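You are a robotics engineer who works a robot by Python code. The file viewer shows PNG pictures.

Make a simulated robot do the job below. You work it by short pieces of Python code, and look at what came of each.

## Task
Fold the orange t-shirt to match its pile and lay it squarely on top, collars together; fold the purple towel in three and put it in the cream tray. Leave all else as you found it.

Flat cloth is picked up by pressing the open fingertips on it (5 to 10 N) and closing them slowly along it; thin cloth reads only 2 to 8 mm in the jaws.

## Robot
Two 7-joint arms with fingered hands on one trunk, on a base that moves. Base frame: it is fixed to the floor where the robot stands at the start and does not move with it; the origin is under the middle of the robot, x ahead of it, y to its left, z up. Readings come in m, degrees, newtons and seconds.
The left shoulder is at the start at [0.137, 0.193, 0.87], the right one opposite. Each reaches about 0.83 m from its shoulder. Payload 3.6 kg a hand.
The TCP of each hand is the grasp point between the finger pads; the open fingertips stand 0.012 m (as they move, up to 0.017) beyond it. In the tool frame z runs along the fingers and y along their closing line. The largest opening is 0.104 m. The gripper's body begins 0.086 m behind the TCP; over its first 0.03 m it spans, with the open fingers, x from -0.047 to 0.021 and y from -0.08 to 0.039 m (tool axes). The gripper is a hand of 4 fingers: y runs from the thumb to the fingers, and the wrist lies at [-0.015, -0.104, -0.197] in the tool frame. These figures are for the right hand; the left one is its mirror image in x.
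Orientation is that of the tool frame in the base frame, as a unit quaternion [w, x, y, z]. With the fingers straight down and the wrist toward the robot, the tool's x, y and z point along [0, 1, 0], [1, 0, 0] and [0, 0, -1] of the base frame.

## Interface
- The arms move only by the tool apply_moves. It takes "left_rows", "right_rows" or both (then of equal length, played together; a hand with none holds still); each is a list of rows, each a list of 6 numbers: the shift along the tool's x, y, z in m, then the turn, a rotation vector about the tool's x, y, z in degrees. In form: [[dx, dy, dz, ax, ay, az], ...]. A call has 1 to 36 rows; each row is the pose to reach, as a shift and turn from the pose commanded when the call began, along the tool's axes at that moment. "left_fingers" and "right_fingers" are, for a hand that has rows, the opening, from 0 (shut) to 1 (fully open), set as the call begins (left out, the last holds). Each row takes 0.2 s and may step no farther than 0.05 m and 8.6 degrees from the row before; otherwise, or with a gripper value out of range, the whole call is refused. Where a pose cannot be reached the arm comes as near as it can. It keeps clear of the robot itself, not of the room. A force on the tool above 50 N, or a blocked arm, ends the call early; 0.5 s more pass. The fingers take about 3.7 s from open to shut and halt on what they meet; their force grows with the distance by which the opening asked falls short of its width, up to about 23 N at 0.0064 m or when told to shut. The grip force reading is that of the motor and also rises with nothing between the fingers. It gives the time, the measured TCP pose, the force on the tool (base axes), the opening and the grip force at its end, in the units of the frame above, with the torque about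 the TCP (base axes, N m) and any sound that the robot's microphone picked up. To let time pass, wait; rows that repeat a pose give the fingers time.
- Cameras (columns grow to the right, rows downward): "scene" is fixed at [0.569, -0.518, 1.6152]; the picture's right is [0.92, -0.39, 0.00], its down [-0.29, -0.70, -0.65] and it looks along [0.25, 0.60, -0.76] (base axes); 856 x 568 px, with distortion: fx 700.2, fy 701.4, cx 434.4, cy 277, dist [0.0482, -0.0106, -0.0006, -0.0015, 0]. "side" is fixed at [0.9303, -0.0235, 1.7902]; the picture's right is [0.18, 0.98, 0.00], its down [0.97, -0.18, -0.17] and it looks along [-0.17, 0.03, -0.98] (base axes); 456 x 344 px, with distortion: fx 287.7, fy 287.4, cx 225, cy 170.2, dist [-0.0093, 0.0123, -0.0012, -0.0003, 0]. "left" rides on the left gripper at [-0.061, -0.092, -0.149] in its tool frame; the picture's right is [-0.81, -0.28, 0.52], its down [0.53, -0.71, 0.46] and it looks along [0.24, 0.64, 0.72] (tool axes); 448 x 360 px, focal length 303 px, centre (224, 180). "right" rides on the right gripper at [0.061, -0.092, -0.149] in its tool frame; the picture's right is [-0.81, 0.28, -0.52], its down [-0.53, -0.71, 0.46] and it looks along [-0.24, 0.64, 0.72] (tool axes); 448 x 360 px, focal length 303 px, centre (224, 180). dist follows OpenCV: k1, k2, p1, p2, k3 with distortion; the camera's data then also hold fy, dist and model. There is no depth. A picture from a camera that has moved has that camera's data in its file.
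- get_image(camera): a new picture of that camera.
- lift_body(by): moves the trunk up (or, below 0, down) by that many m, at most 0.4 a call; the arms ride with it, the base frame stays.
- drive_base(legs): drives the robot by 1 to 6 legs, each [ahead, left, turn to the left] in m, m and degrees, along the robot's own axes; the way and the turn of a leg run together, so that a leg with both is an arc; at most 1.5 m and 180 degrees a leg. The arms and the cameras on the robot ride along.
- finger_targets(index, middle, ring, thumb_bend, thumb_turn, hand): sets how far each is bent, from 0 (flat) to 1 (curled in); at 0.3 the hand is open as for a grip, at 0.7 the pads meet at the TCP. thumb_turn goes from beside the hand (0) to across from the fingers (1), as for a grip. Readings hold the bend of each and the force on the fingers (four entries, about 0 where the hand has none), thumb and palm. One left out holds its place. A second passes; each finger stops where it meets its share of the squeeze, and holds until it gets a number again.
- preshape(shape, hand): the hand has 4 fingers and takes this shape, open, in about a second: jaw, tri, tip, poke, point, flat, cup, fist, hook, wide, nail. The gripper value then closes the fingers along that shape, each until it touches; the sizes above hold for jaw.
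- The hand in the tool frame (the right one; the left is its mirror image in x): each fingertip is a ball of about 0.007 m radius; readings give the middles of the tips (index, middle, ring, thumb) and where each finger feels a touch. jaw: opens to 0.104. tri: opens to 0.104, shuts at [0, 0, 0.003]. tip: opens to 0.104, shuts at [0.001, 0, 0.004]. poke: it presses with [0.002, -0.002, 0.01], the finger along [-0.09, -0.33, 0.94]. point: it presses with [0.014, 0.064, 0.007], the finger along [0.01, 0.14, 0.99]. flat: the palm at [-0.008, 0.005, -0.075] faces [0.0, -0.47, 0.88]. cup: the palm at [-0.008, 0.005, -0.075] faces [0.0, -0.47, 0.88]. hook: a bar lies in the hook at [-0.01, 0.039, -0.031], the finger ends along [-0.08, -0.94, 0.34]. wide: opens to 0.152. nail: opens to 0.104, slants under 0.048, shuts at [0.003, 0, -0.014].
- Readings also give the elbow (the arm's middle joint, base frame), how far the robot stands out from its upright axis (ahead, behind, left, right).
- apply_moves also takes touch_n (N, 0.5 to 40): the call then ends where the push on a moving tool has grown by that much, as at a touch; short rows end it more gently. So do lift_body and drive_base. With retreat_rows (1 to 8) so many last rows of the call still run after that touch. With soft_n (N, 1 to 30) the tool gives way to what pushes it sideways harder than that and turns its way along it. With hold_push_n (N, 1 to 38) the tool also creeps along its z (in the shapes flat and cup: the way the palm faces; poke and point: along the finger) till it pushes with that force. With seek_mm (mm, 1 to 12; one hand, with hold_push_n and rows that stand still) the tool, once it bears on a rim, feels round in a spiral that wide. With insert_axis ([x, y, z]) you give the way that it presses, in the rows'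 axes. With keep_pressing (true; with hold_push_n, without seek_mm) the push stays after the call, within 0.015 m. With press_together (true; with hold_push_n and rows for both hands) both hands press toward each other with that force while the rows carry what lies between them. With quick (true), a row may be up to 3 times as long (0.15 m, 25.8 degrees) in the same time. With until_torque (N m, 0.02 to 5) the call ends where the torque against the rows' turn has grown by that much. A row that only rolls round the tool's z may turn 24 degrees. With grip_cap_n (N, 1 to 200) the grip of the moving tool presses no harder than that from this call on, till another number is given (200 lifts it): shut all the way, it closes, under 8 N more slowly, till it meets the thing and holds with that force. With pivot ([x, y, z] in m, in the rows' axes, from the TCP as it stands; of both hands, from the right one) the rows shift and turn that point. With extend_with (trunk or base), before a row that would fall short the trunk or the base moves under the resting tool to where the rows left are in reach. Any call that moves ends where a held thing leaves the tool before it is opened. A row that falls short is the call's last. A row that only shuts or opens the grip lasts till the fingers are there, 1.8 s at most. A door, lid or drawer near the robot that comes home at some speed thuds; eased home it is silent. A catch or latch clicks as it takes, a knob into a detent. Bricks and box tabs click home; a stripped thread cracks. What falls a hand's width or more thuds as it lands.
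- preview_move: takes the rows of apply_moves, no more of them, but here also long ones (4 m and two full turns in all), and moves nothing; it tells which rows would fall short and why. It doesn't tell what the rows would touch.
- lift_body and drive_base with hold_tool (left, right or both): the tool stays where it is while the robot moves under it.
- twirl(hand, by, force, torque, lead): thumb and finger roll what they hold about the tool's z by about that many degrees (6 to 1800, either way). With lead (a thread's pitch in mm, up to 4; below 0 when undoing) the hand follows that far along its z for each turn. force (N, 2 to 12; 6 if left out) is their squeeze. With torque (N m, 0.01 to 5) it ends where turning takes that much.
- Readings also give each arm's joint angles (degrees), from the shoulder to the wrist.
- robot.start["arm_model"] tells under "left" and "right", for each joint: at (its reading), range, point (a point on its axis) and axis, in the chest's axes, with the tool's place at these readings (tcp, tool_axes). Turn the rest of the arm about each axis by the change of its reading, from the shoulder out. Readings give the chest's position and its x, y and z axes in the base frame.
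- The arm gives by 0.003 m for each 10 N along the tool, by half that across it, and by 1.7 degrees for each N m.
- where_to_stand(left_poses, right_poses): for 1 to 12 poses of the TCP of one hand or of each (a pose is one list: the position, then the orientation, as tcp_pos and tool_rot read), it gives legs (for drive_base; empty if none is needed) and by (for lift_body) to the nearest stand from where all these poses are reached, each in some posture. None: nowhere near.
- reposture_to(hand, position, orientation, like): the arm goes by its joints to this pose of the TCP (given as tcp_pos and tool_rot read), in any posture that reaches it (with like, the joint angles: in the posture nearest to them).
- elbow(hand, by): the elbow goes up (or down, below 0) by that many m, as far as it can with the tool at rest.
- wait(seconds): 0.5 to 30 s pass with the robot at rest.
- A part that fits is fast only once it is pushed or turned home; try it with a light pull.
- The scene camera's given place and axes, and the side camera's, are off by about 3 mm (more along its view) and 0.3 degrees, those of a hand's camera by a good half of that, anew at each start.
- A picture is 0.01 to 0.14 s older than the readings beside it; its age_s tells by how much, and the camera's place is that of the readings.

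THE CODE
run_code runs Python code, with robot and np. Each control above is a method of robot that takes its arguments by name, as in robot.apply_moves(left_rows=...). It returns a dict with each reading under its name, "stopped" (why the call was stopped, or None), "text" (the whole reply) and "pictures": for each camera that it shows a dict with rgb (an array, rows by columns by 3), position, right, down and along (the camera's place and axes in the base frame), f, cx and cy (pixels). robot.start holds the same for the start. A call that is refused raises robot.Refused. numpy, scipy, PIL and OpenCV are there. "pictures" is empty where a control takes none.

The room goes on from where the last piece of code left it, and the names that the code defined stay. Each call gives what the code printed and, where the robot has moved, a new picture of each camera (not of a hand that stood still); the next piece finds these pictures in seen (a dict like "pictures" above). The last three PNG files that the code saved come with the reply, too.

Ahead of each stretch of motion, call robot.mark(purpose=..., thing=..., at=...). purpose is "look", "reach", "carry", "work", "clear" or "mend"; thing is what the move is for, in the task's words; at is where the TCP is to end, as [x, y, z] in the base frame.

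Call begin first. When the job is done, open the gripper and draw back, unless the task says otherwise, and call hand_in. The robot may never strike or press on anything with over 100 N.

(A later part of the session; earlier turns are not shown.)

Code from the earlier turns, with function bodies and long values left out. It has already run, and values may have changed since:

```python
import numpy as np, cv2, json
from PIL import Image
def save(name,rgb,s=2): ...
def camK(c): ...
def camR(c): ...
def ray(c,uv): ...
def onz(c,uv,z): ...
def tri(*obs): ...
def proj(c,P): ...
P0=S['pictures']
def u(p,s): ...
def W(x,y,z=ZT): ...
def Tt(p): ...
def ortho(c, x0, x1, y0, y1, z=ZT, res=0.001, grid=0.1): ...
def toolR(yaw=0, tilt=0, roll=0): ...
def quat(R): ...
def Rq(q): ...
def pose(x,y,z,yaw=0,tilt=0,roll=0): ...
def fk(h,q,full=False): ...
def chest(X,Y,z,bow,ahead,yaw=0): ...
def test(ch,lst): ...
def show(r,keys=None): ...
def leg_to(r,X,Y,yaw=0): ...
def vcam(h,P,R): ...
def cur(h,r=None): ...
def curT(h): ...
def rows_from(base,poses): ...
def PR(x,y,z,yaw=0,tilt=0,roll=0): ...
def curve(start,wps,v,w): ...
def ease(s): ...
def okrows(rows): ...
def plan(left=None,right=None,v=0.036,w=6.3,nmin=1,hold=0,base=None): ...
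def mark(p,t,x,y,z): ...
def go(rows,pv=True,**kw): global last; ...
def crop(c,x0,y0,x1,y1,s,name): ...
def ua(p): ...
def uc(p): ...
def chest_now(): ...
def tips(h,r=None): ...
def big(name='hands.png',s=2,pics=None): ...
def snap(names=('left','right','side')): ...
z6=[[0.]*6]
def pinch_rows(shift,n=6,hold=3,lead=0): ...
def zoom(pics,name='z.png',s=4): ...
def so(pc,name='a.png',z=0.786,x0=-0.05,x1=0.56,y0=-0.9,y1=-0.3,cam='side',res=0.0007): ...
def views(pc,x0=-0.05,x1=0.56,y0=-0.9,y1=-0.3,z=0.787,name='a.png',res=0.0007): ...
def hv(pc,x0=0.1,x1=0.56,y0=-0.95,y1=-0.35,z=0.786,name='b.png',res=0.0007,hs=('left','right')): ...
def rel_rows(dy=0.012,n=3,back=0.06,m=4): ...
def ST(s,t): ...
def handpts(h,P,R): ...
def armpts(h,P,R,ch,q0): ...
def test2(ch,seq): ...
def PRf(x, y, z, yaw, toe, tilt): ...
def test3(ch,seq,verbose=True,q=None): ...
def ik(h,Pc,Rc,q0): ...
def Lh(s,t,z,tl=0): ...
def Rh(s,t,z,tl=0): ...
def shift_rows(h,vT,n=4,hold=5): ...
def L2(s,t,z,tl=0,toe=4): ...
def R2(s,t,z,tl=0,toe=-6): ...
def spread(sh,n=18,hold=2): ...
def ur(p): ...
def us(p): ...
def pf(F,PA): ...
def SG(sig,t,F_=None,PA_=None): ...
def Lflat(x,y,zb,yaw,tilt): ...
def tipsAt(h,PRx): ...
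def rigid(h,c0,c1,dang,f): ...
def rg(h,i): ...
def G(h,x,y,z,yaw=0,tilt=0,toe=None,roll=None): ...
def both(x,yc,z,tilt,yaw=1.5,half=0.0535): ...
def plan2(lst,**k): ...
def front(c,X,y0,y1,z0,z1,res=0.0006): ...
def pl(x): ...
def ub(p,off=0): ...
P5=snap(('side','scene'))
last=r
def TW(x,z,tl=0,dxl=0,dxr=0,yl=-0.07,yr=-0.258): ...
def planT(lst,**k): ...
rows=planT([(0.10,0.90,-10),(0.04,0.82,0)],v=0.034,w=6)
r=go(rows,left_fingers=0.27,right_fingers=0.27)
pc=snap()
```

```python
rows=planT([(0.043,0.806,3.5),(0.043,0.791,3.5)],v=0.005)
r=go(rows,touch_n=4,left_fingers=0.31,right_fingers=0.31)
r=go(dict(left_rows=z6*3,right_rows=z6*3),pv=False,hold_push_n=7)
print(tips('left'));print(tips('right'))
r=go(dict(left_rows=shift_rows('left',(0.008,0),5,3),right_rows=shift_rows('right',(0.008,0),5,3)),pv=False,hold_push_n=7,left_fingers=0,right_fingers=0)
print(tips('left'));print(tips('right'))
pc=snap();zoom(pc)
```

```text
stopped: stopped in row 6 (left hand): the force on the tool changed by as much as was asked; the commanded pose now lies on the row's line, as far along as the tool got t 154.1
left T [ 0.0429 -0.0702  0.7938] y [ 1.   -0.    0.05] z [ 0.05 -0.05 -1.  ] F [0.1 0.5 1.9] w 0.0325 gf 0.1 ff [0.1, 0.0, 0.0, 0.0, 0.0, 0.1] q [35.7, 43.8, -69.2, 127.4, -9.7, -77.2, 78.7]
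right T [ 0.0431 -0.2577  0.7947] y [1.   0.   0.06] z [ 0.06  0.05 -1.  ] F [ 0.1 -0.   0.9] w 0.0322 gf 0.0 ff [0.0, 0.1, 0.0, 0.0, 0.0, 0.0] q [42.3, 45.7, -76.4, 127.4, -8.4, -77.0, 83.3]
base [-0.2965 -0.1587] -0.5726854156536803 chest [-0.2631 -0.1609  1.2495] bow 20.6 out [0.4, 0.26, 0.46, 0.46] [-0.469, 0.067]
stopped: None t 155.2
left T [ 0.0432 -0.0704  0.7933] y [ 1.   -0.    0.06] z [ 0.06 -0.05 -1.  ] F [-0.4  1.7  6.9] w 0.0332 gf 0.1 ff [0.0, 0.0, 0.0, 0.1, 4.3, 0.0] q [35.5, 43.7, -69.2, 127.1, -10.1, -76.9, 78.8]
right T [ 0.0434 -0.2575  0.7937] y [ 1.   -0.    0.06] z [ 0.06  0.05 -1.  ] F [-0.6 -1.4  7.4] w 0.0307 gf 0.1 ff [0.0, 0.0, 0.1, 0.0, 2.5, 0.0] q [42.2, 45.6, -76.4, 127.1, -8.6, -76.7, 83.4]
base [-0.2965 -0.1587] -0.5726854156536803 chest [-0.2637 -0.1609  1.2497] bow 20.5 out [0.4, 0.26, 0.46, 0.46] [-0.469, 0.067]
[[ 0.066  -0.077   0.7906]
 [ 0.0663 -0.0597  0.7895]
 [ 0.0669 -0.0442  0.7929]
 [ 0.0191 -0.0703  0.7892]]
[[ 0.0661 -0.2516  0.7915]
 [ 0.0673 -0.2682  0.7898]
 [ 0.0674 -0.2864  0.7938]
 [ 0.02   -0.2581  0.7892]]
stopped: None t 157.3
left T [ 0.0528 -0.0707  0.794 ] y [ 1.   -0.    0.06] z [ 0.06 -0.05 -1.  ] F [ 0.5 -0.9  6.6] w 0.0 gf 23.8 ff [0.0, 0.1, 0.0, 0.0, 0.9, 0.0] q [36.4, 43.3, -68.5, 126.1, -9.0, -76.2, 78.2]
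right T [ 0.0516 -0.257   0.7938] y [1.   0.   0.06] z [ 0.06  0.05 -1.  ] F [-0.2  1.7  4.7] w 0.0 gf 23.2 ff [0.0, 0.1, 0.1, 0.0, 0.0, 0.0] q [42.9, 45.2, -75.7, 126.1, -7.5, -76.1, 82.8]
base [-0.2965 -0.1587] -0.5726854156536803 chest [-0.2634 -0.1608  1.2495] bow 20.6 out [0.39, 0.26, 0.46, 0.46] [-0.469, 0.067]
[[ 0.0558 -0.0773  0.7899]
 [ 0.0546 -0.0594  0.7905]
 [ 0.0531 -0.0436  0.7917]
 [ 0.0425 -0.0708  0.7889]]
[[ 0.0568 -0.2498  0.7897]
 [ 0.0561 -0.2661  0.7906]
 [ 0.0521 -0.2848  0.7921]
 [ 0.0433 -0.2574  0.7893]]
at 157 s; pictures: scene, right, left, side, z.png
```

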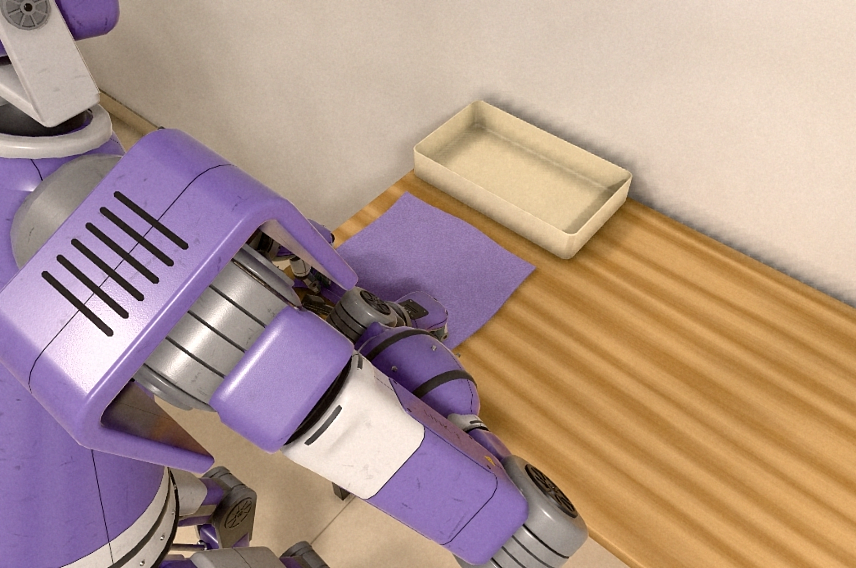

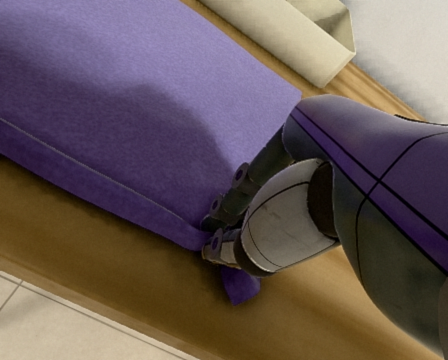

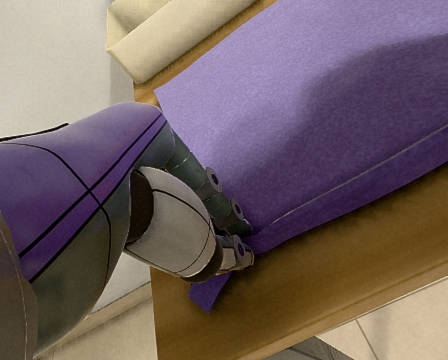

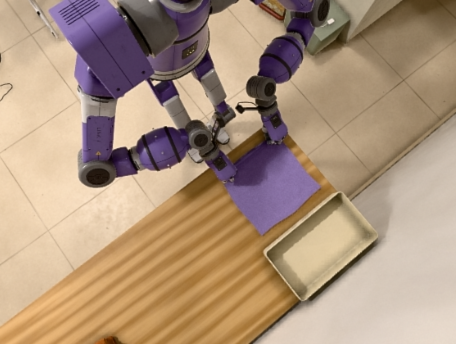

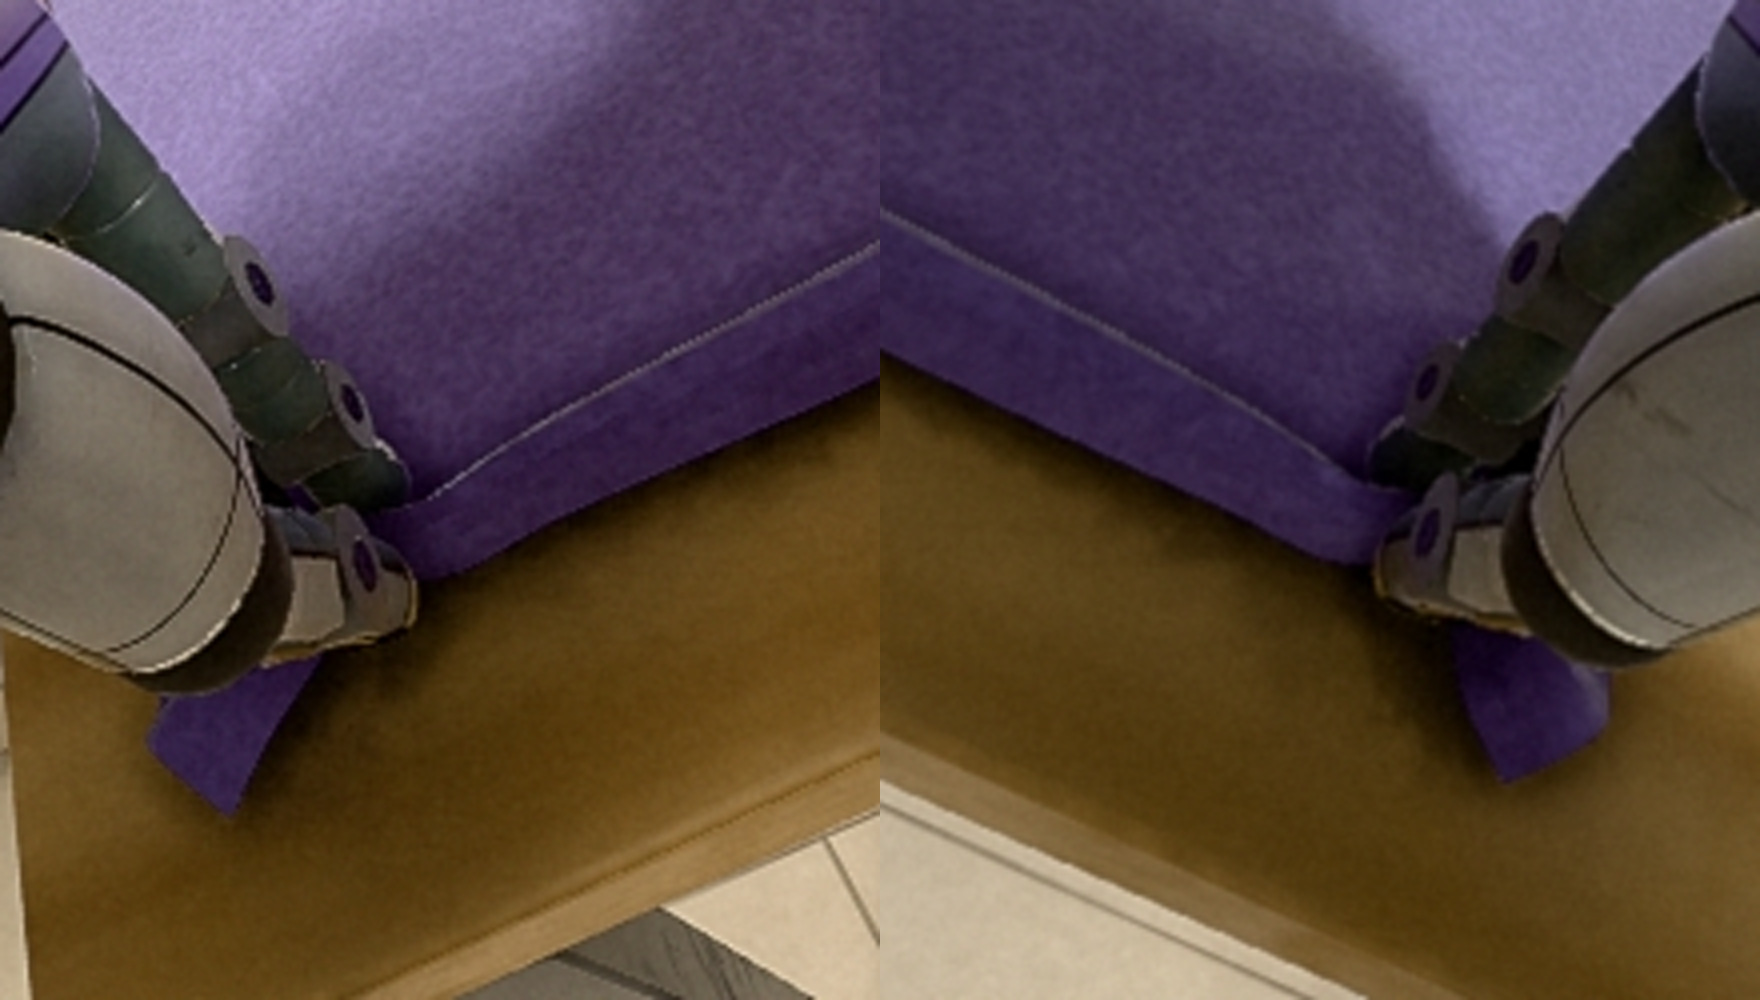

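```python
mark('work','purple towel',0.13,-0.258,0.814)
rows=planT([(0.03,0.80,2),(0.027,0.803,-3),(0.045,0.828,-15),(0.082,0.846,-30),(0.116,0.837,-43),(0.13,0.815,-52)],v=0.016,w=4)
r=go(rows)
pc=snap();big(pics=pc);hv(pc,0.03,0.34,-0.35,0.02,z=0.788,res=0.0005);Image.fromarray(ortho(pc['side'],-0.03,0.4,-0.37,0.03,z=0.788,res=0.0005,grid=0.05)).save('a.png')
```

```text
stopped: None t 161.0
left T [ 0.1286 -0.07    0.8114] y [ 0.61  0.   -0.79] z [-0.79 -0.06 -0.61] F [ 0.  -2.7 -0.3] w 0.0 gf 23.2 ff [0.1, 0.0, 0.0, 0.0, 0.0, 0.1] q [65.4, 20.7, -55.2, 71.2, 57.8, -98.8, 41.5]
right T [ 0.1288 -0.2579  0.8129] y [ 0.61 -0.   -0.79] z [-0.79  0.05 -0.61] F [0.  2.5 0. ] w 0.0 gf 22.8 ff [0.0, 0.0, 0.0, 0.0, 0.1, 0.0] q [69.5, 22.1, -62.6, 70.4, 63.4, -95.7, 42.3]
base [-0.2965 -0.1587] -0.5726854156536803 chest [-0.2631 -0.1609  1.25  ] bow 20.5 out [0.57, 0.26, 0.36, 0.36] [-0.469, 0.067]
at 161 s; pictures: scene, right, left, side, hands.png, b.png, a.png
```

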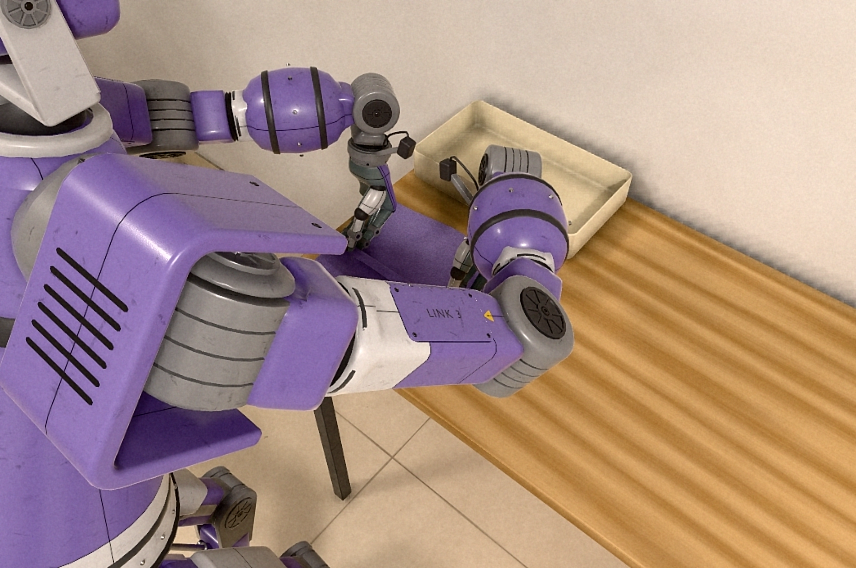

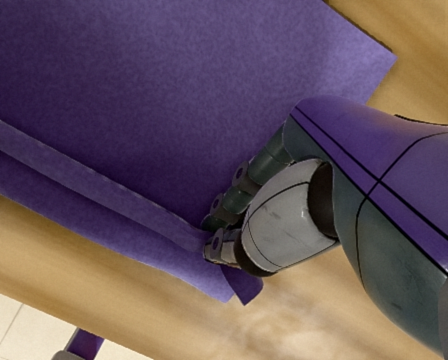

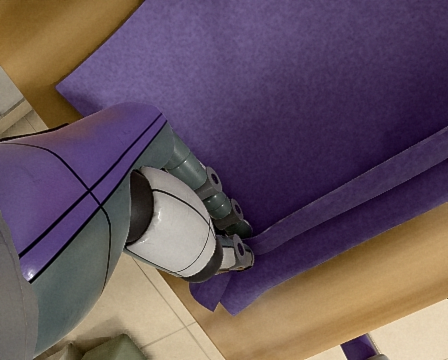

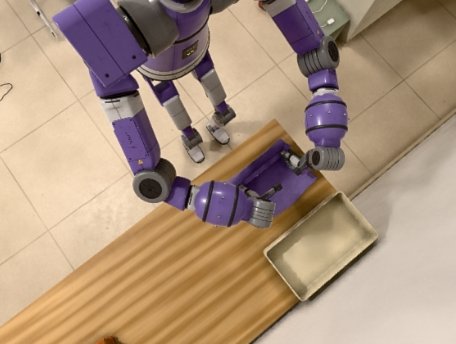

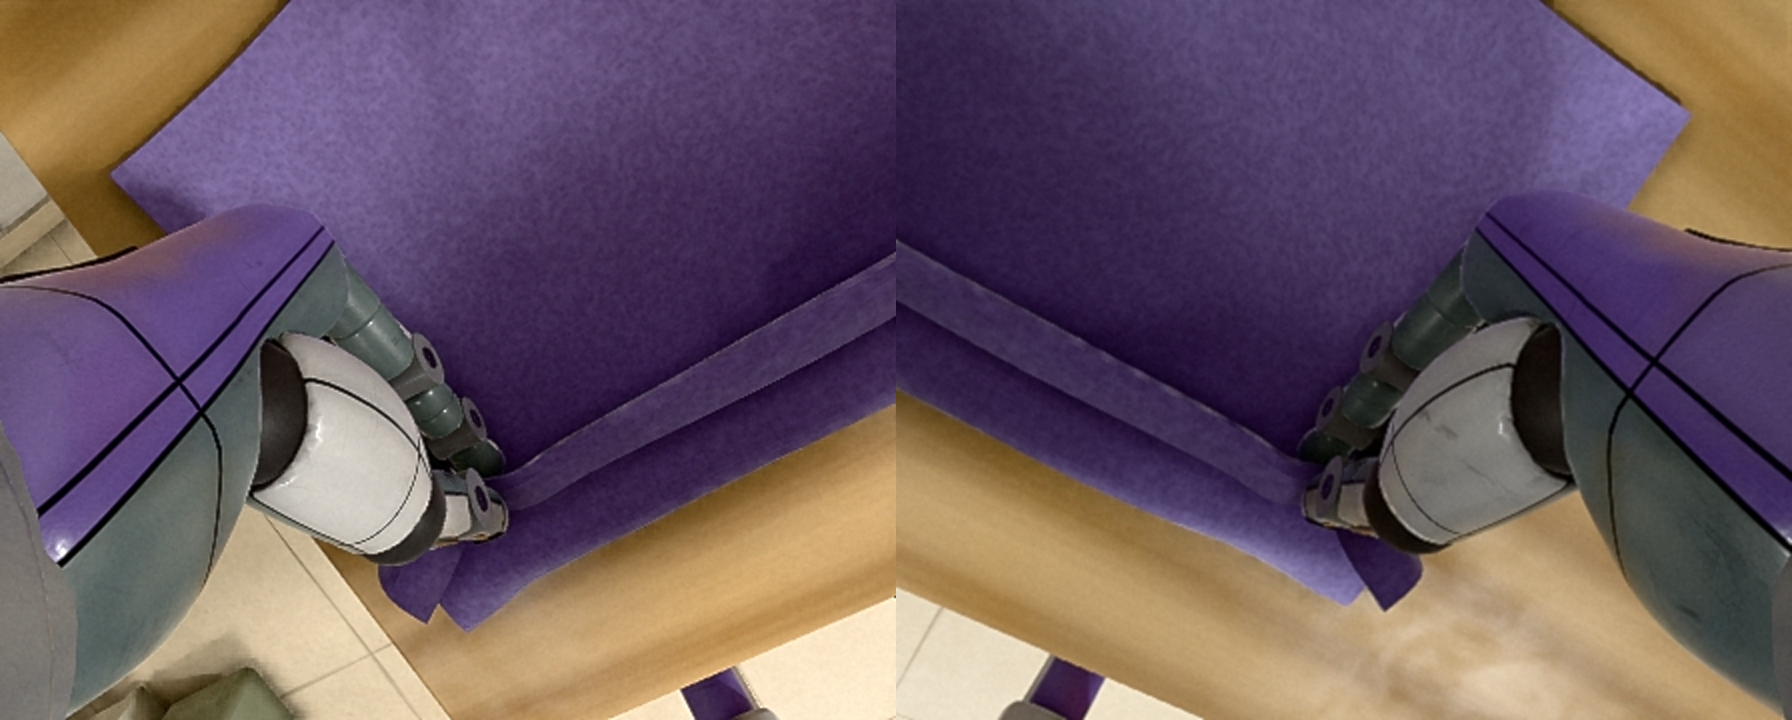

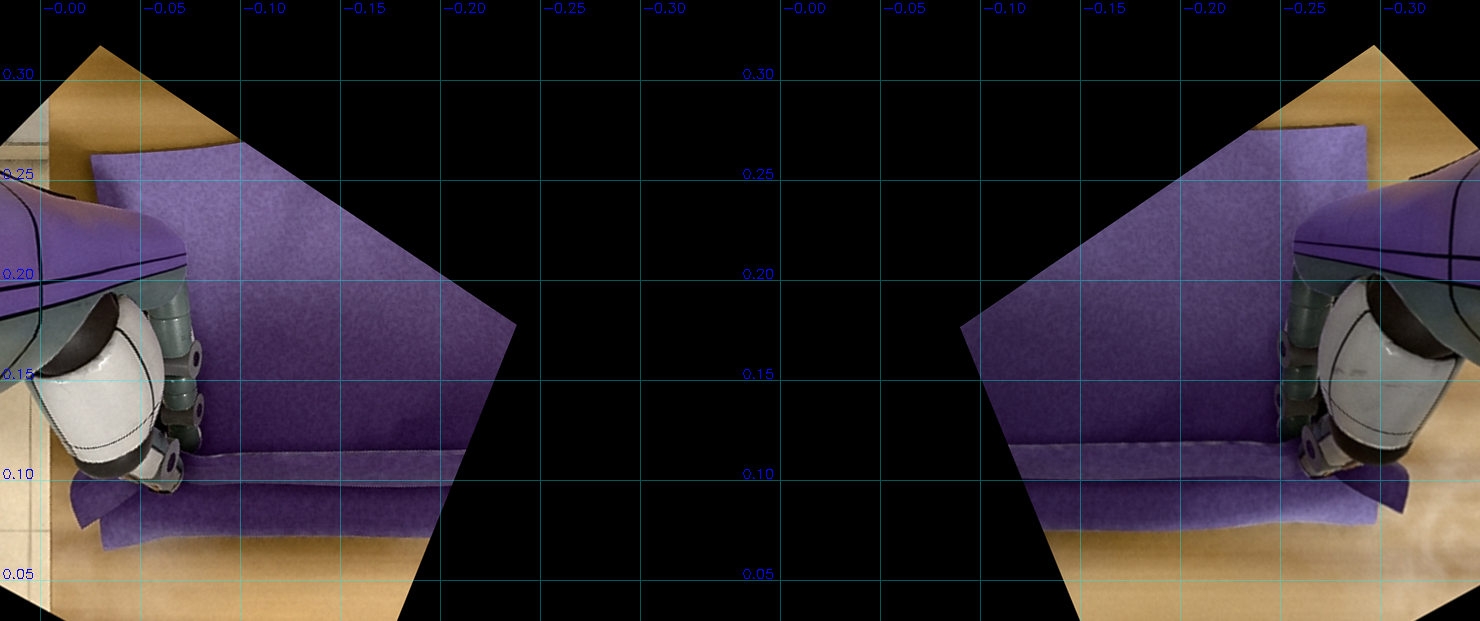

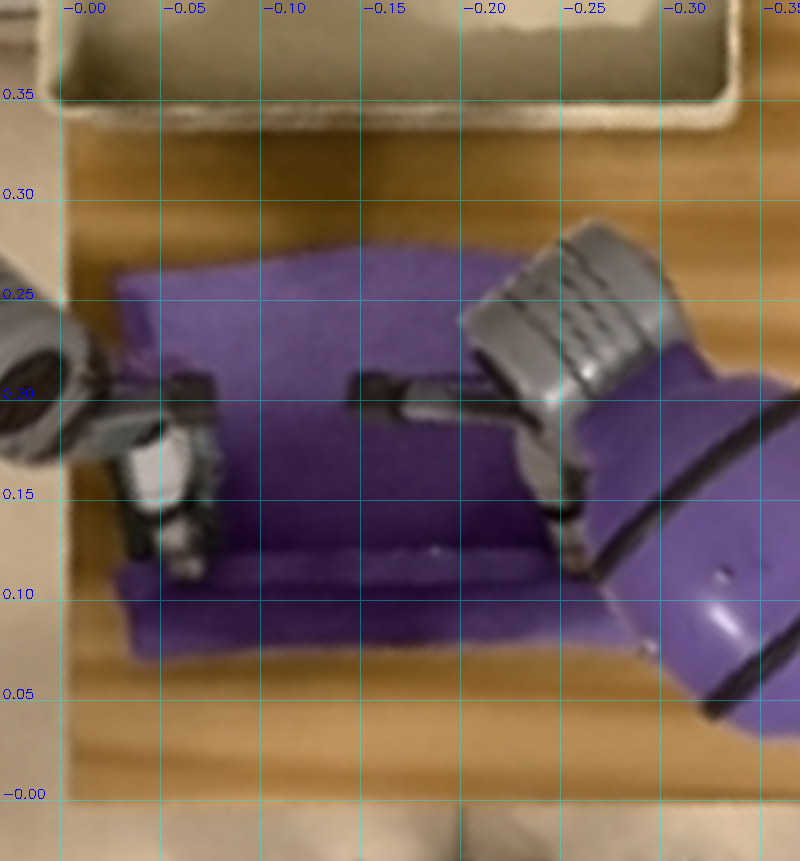

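```python
rows=planT([(0.132,0.811,-55,-0.001,0.002,-0.071,-0.2565)],v=0.004,w=3)
r=go(rows,pv=False)
mark('clear','purple towel',0.2,-0.258,0.85)
rr=[[0,-0.011*(i+1)/3,0,0,0,0] for i in range(3)]+[[0,-0.011,0,0,0,0]]*2
r=go(dict(left_rows=rr,right_rows=rr),pv=False,left_fingers=0.3,right_fingers=0.3)
print(tips('left'));print(tips('right'))
pc=snap();big(pics=pc);Image.fromarray(ortho(pc['side'],-0.03,0.4,-0.37,0.03,z=0.788,res=0.0005,grid=0.05)).save('a.png')
```

```text
stopped: None t 161.8
left T [ 0.1306 -0.0706  0.8111] y [ 0.57 -0.   -0.82] z [-0.82 -0.05 -0.57] F [ 0.4 -1.4 -0.3] w 0.0 gf 22.9 ff [0.0, 0.0, 0.0, 0.1, 0.1, 0.1] q [66.7, 18.8, -55.4, 66.5, 58.8, -99.8, 39.2]
right T [ 0.135  -0.2571  0.811 ] y [ 0.58 -0.01 -0.81] z [-0.81  0.06 -0.58] F [0.  0.9 0. ] w 0.0 gf 23.1 ff [0.1, 0.0, 0.0, 0.0, 0.0, 0.0] q [70.7, 19.8, -62.5, 64.8, 64.3, -96.0, 40.0]
base [-0.2965 -0.1587] -0.5726854156536803 chest [-0.2632 -0.1608  1.25  ] bow 20.5 out [0.59, 0.26, 0.35, 0.35] [-0.469, 0.067]
stopped: None t 163.0
left T [ 0.1248 -0.0704  0.8199] y [ 0.58 -0.   -0.82] z [-0.82 -0.05 -0.57] F [ 0.4  0.3 -0.5] w 0.0329 gf 0.1 ff [0.1, 0.0, 0.1, 0.0, 0.0, 0.1] q [66.2, 20.0, -54.9, 70.1, 59.2, -101.4, 41.0]
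right T [ 0.1289 -0.2576  0.8197] y [ 0.58 -0.   -0.81] z [-0.81  0.06 -0.58] F [ 0.3 -0.7 -0.1] w 0.0325 gf 0.1 ff [0.0, 0.0, 0.1, 0.0, 0.0, 0.2] q [70.2, 21.3, -62.0, 68.7, 64.7, -97.4, 41.9]
base [-0.2965 -0.1587] -0.5726854156536803 chest [-0.2631 -0.1609  1.25  ] bow 20.5 out [0.58, 0.26, 0.36, 0.36] [-0.469, 0.067]
[[ 0.1349 -0.0764  0.799 ]
 [ 0.1342 -0.0596  0.798 ]
 [ 0.1369 -0.0424  0.7999]
 [ 0.1087 -0.0705  0.8378]]
[[ 0.1394 -0.2508  0.7991]
 [ 0.1389 -0.2693  0.7986]
 [ 0.1403 -0.2856  0.8002]
 [ 0.1125 -0.2568  0.8381]]
at 163 s; pictures: scene, right, left, side, hands.png, a.png
```

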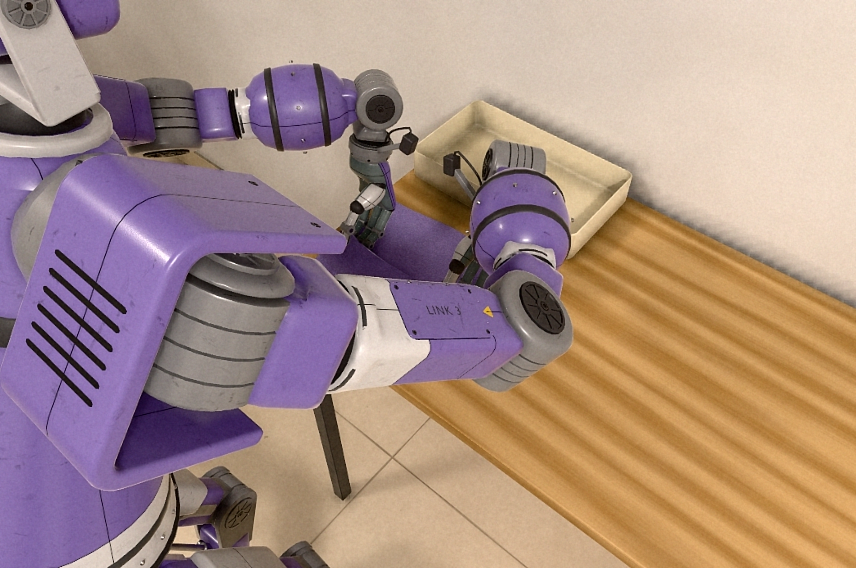

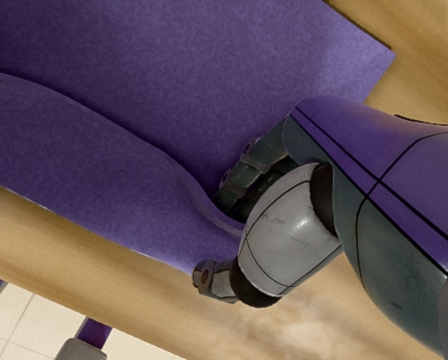

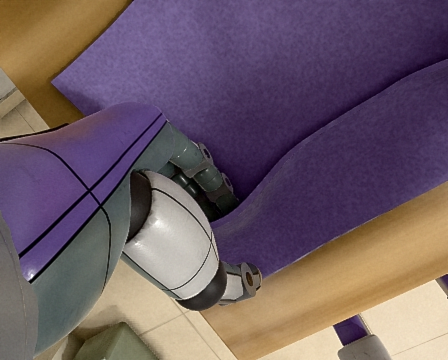

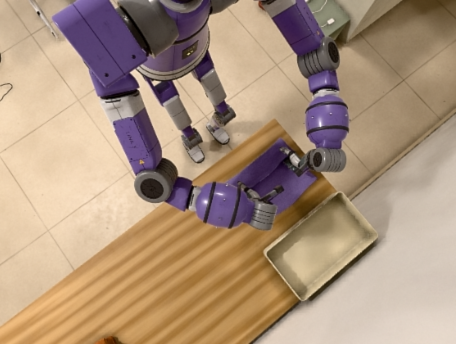

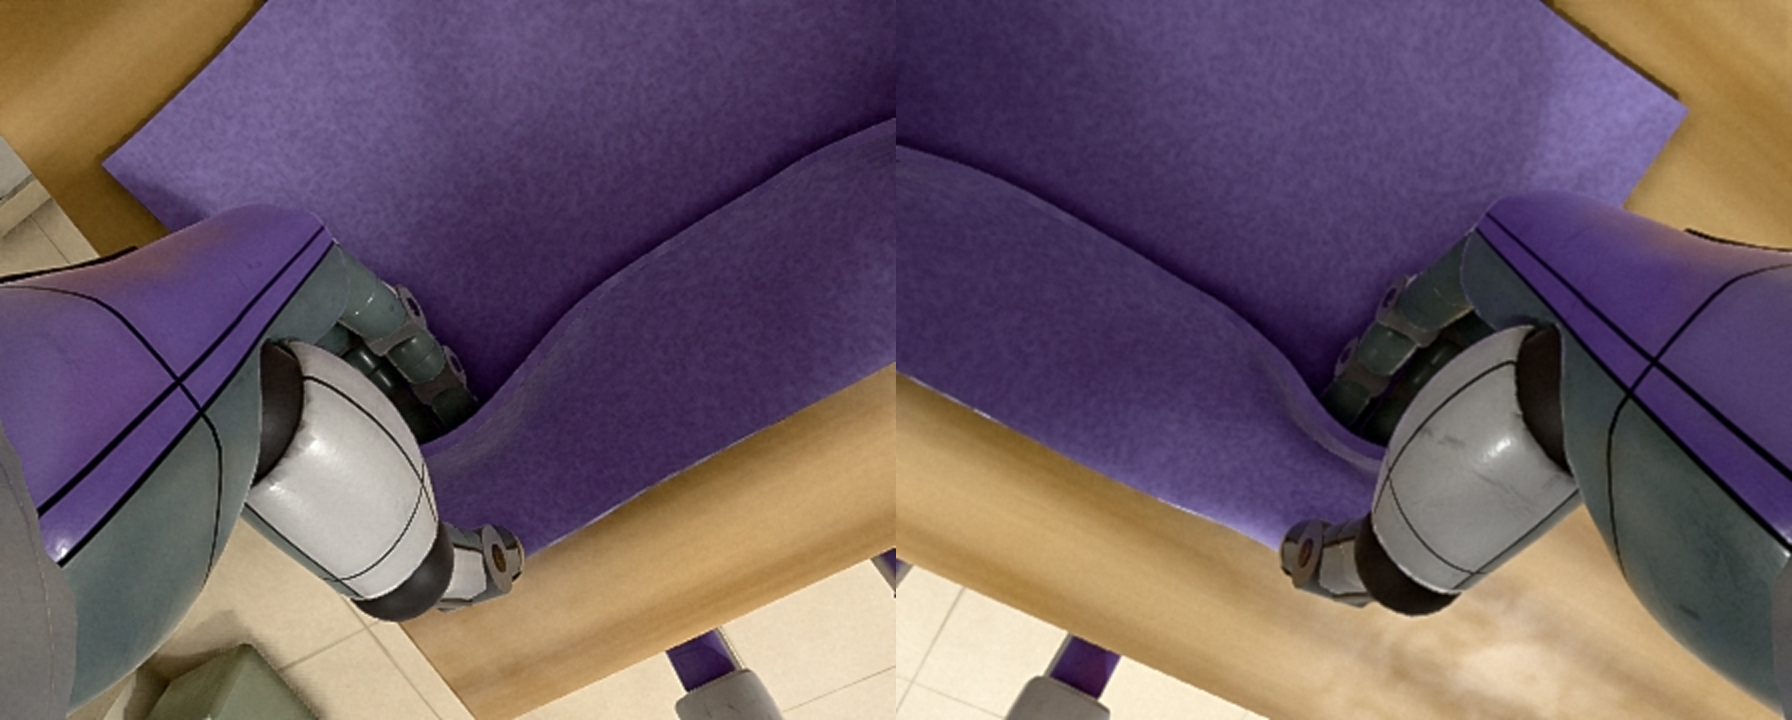

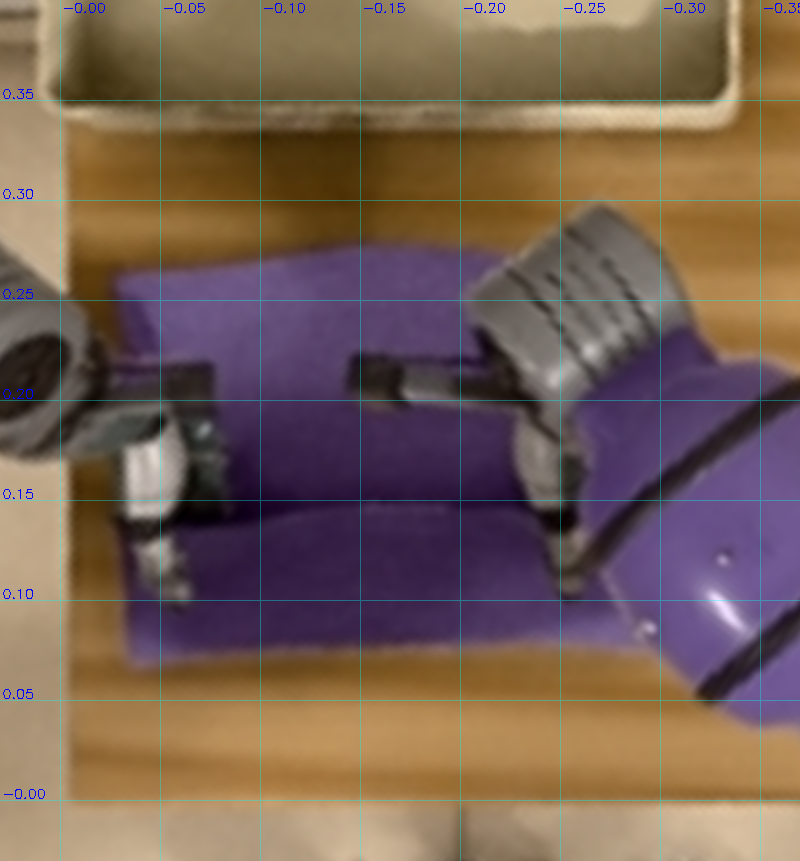

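```python
print(curT('left'),curT('right'))
print(tips('left'),tips('right'))
pc=snap(['left','right','side','scene'])
big(pics=pc)
```

```text
[ 0.1248 -0.0704  0.8199] [ 0.1289 -0.2576  0.8197]
[[ 0.1349 -0.0764  0.799 ]
 [ 0.1342 -0.0596  0.798 ]
 [ 0.1369 -0.0424  0.7999]
 [ 0.1087 -0.0705  0.8378]] [[ 0.1394 -0.2508  0.7991]
 [ 0.1389 -0.2693  0.7986]
 [ 0.1403 -0.2856  0.8002]
 [ 0.1125 -0.2568  0.8381]]
at 163 s; pictures: hands.png
```

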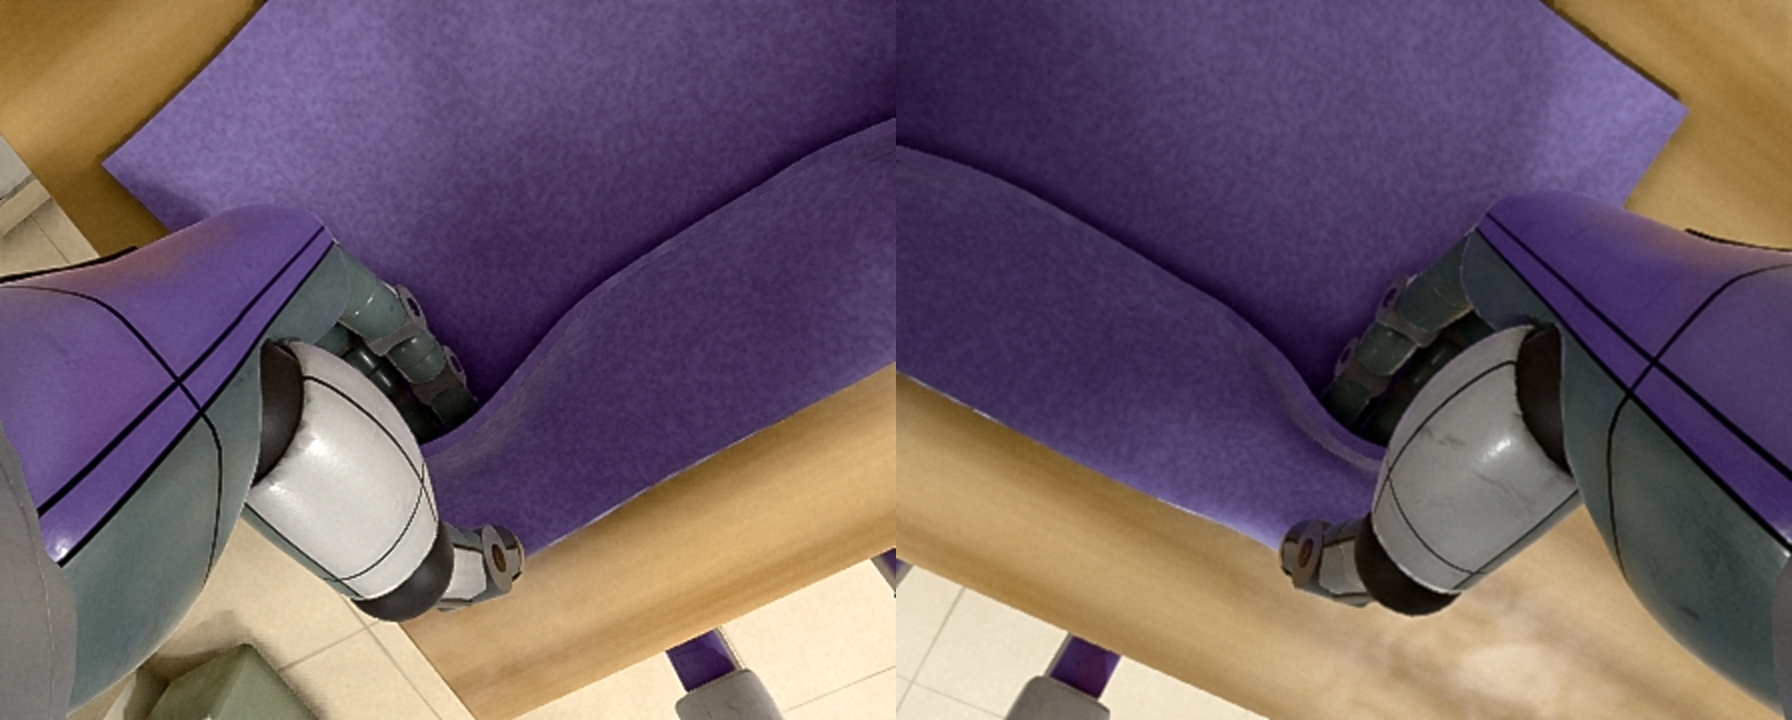

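```python
mark('reach','purple towel (far edge)',0.248,-0.07,0.835)
rows=planT([(0.145,0.821,-55,0,0.004),(0.170,0.824,-52,0,0.004),(0.205,0.832,-36,0,0.006),(0.235,0.838,-14,0,0.008),(0.248,0.835,-2,0,0.008)],v=0.02,w=6.3)
print(len(rows['left_rows']))
r=go(rows,left_fingers=0.31,right_fingers=0.31)
pc=snap(['left','right','side','scene'])
views(pc,-0.02,0.56,-0.42,0.06,res=0.0006)
hv(pc,0.03,0.36,-0.34,0.02,z=0.786,res=0.0005)
print(tips('left'),tips('right'))
```

```text
11
stopped: None t 165.6
left T [ 0.2482 -0.0704  0.8353] y [ 1.   -0.   -0.03] z [-0.03 -0.05 -1.  ] F [ 0.1  0.  -0.2] w 0.0329 gf 0.0 ff [0.2, 0.0, 0.1, 0.1, 0.0, 0.0] q [60.7, 30.1, -58.3, 94.2, 22.0, -70.0, 55.8]
right T [ 0.2563 -0.2568  0.8346] y [ 1.    0.   -0.04] z [-0.04  0.05 -1.  ] F [-0.  -0.3 -0.1] w 0.0332 gf 0.1 ff [0.1, 0.0, 0.0, 0.0, 0.1, 0.0] q [66.3, 31.1, -65.1, 91.3, 26.3, -66.4, 58.2]
base [-0.2965 -0.1587] -0.5726854156536803 chest [-0.263  -0.1609  1.2498] bow 20.5 out [0.61, 0.26, 0.4, 0.41] [-0.469, 0.067]
[[ 0.2709 -0.0765  0.8307]
 [ 0.2713 -0.0596  0.8296]
 [ 0.2715 -0.0425  0.833 ]
 [ 0.2242 -0.0705  0.8332]] [[ 0.2811 -0.251   0.8298]
 [ 0.2792 -0.2683  0.8295]
 [ 0.2804 -0.2848  0.832 ]
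 [ 0.2317 -0.2562  0.8329]]
at 166 s; pictures: scene, right, left, side, a.png, hands.png, b.png
```

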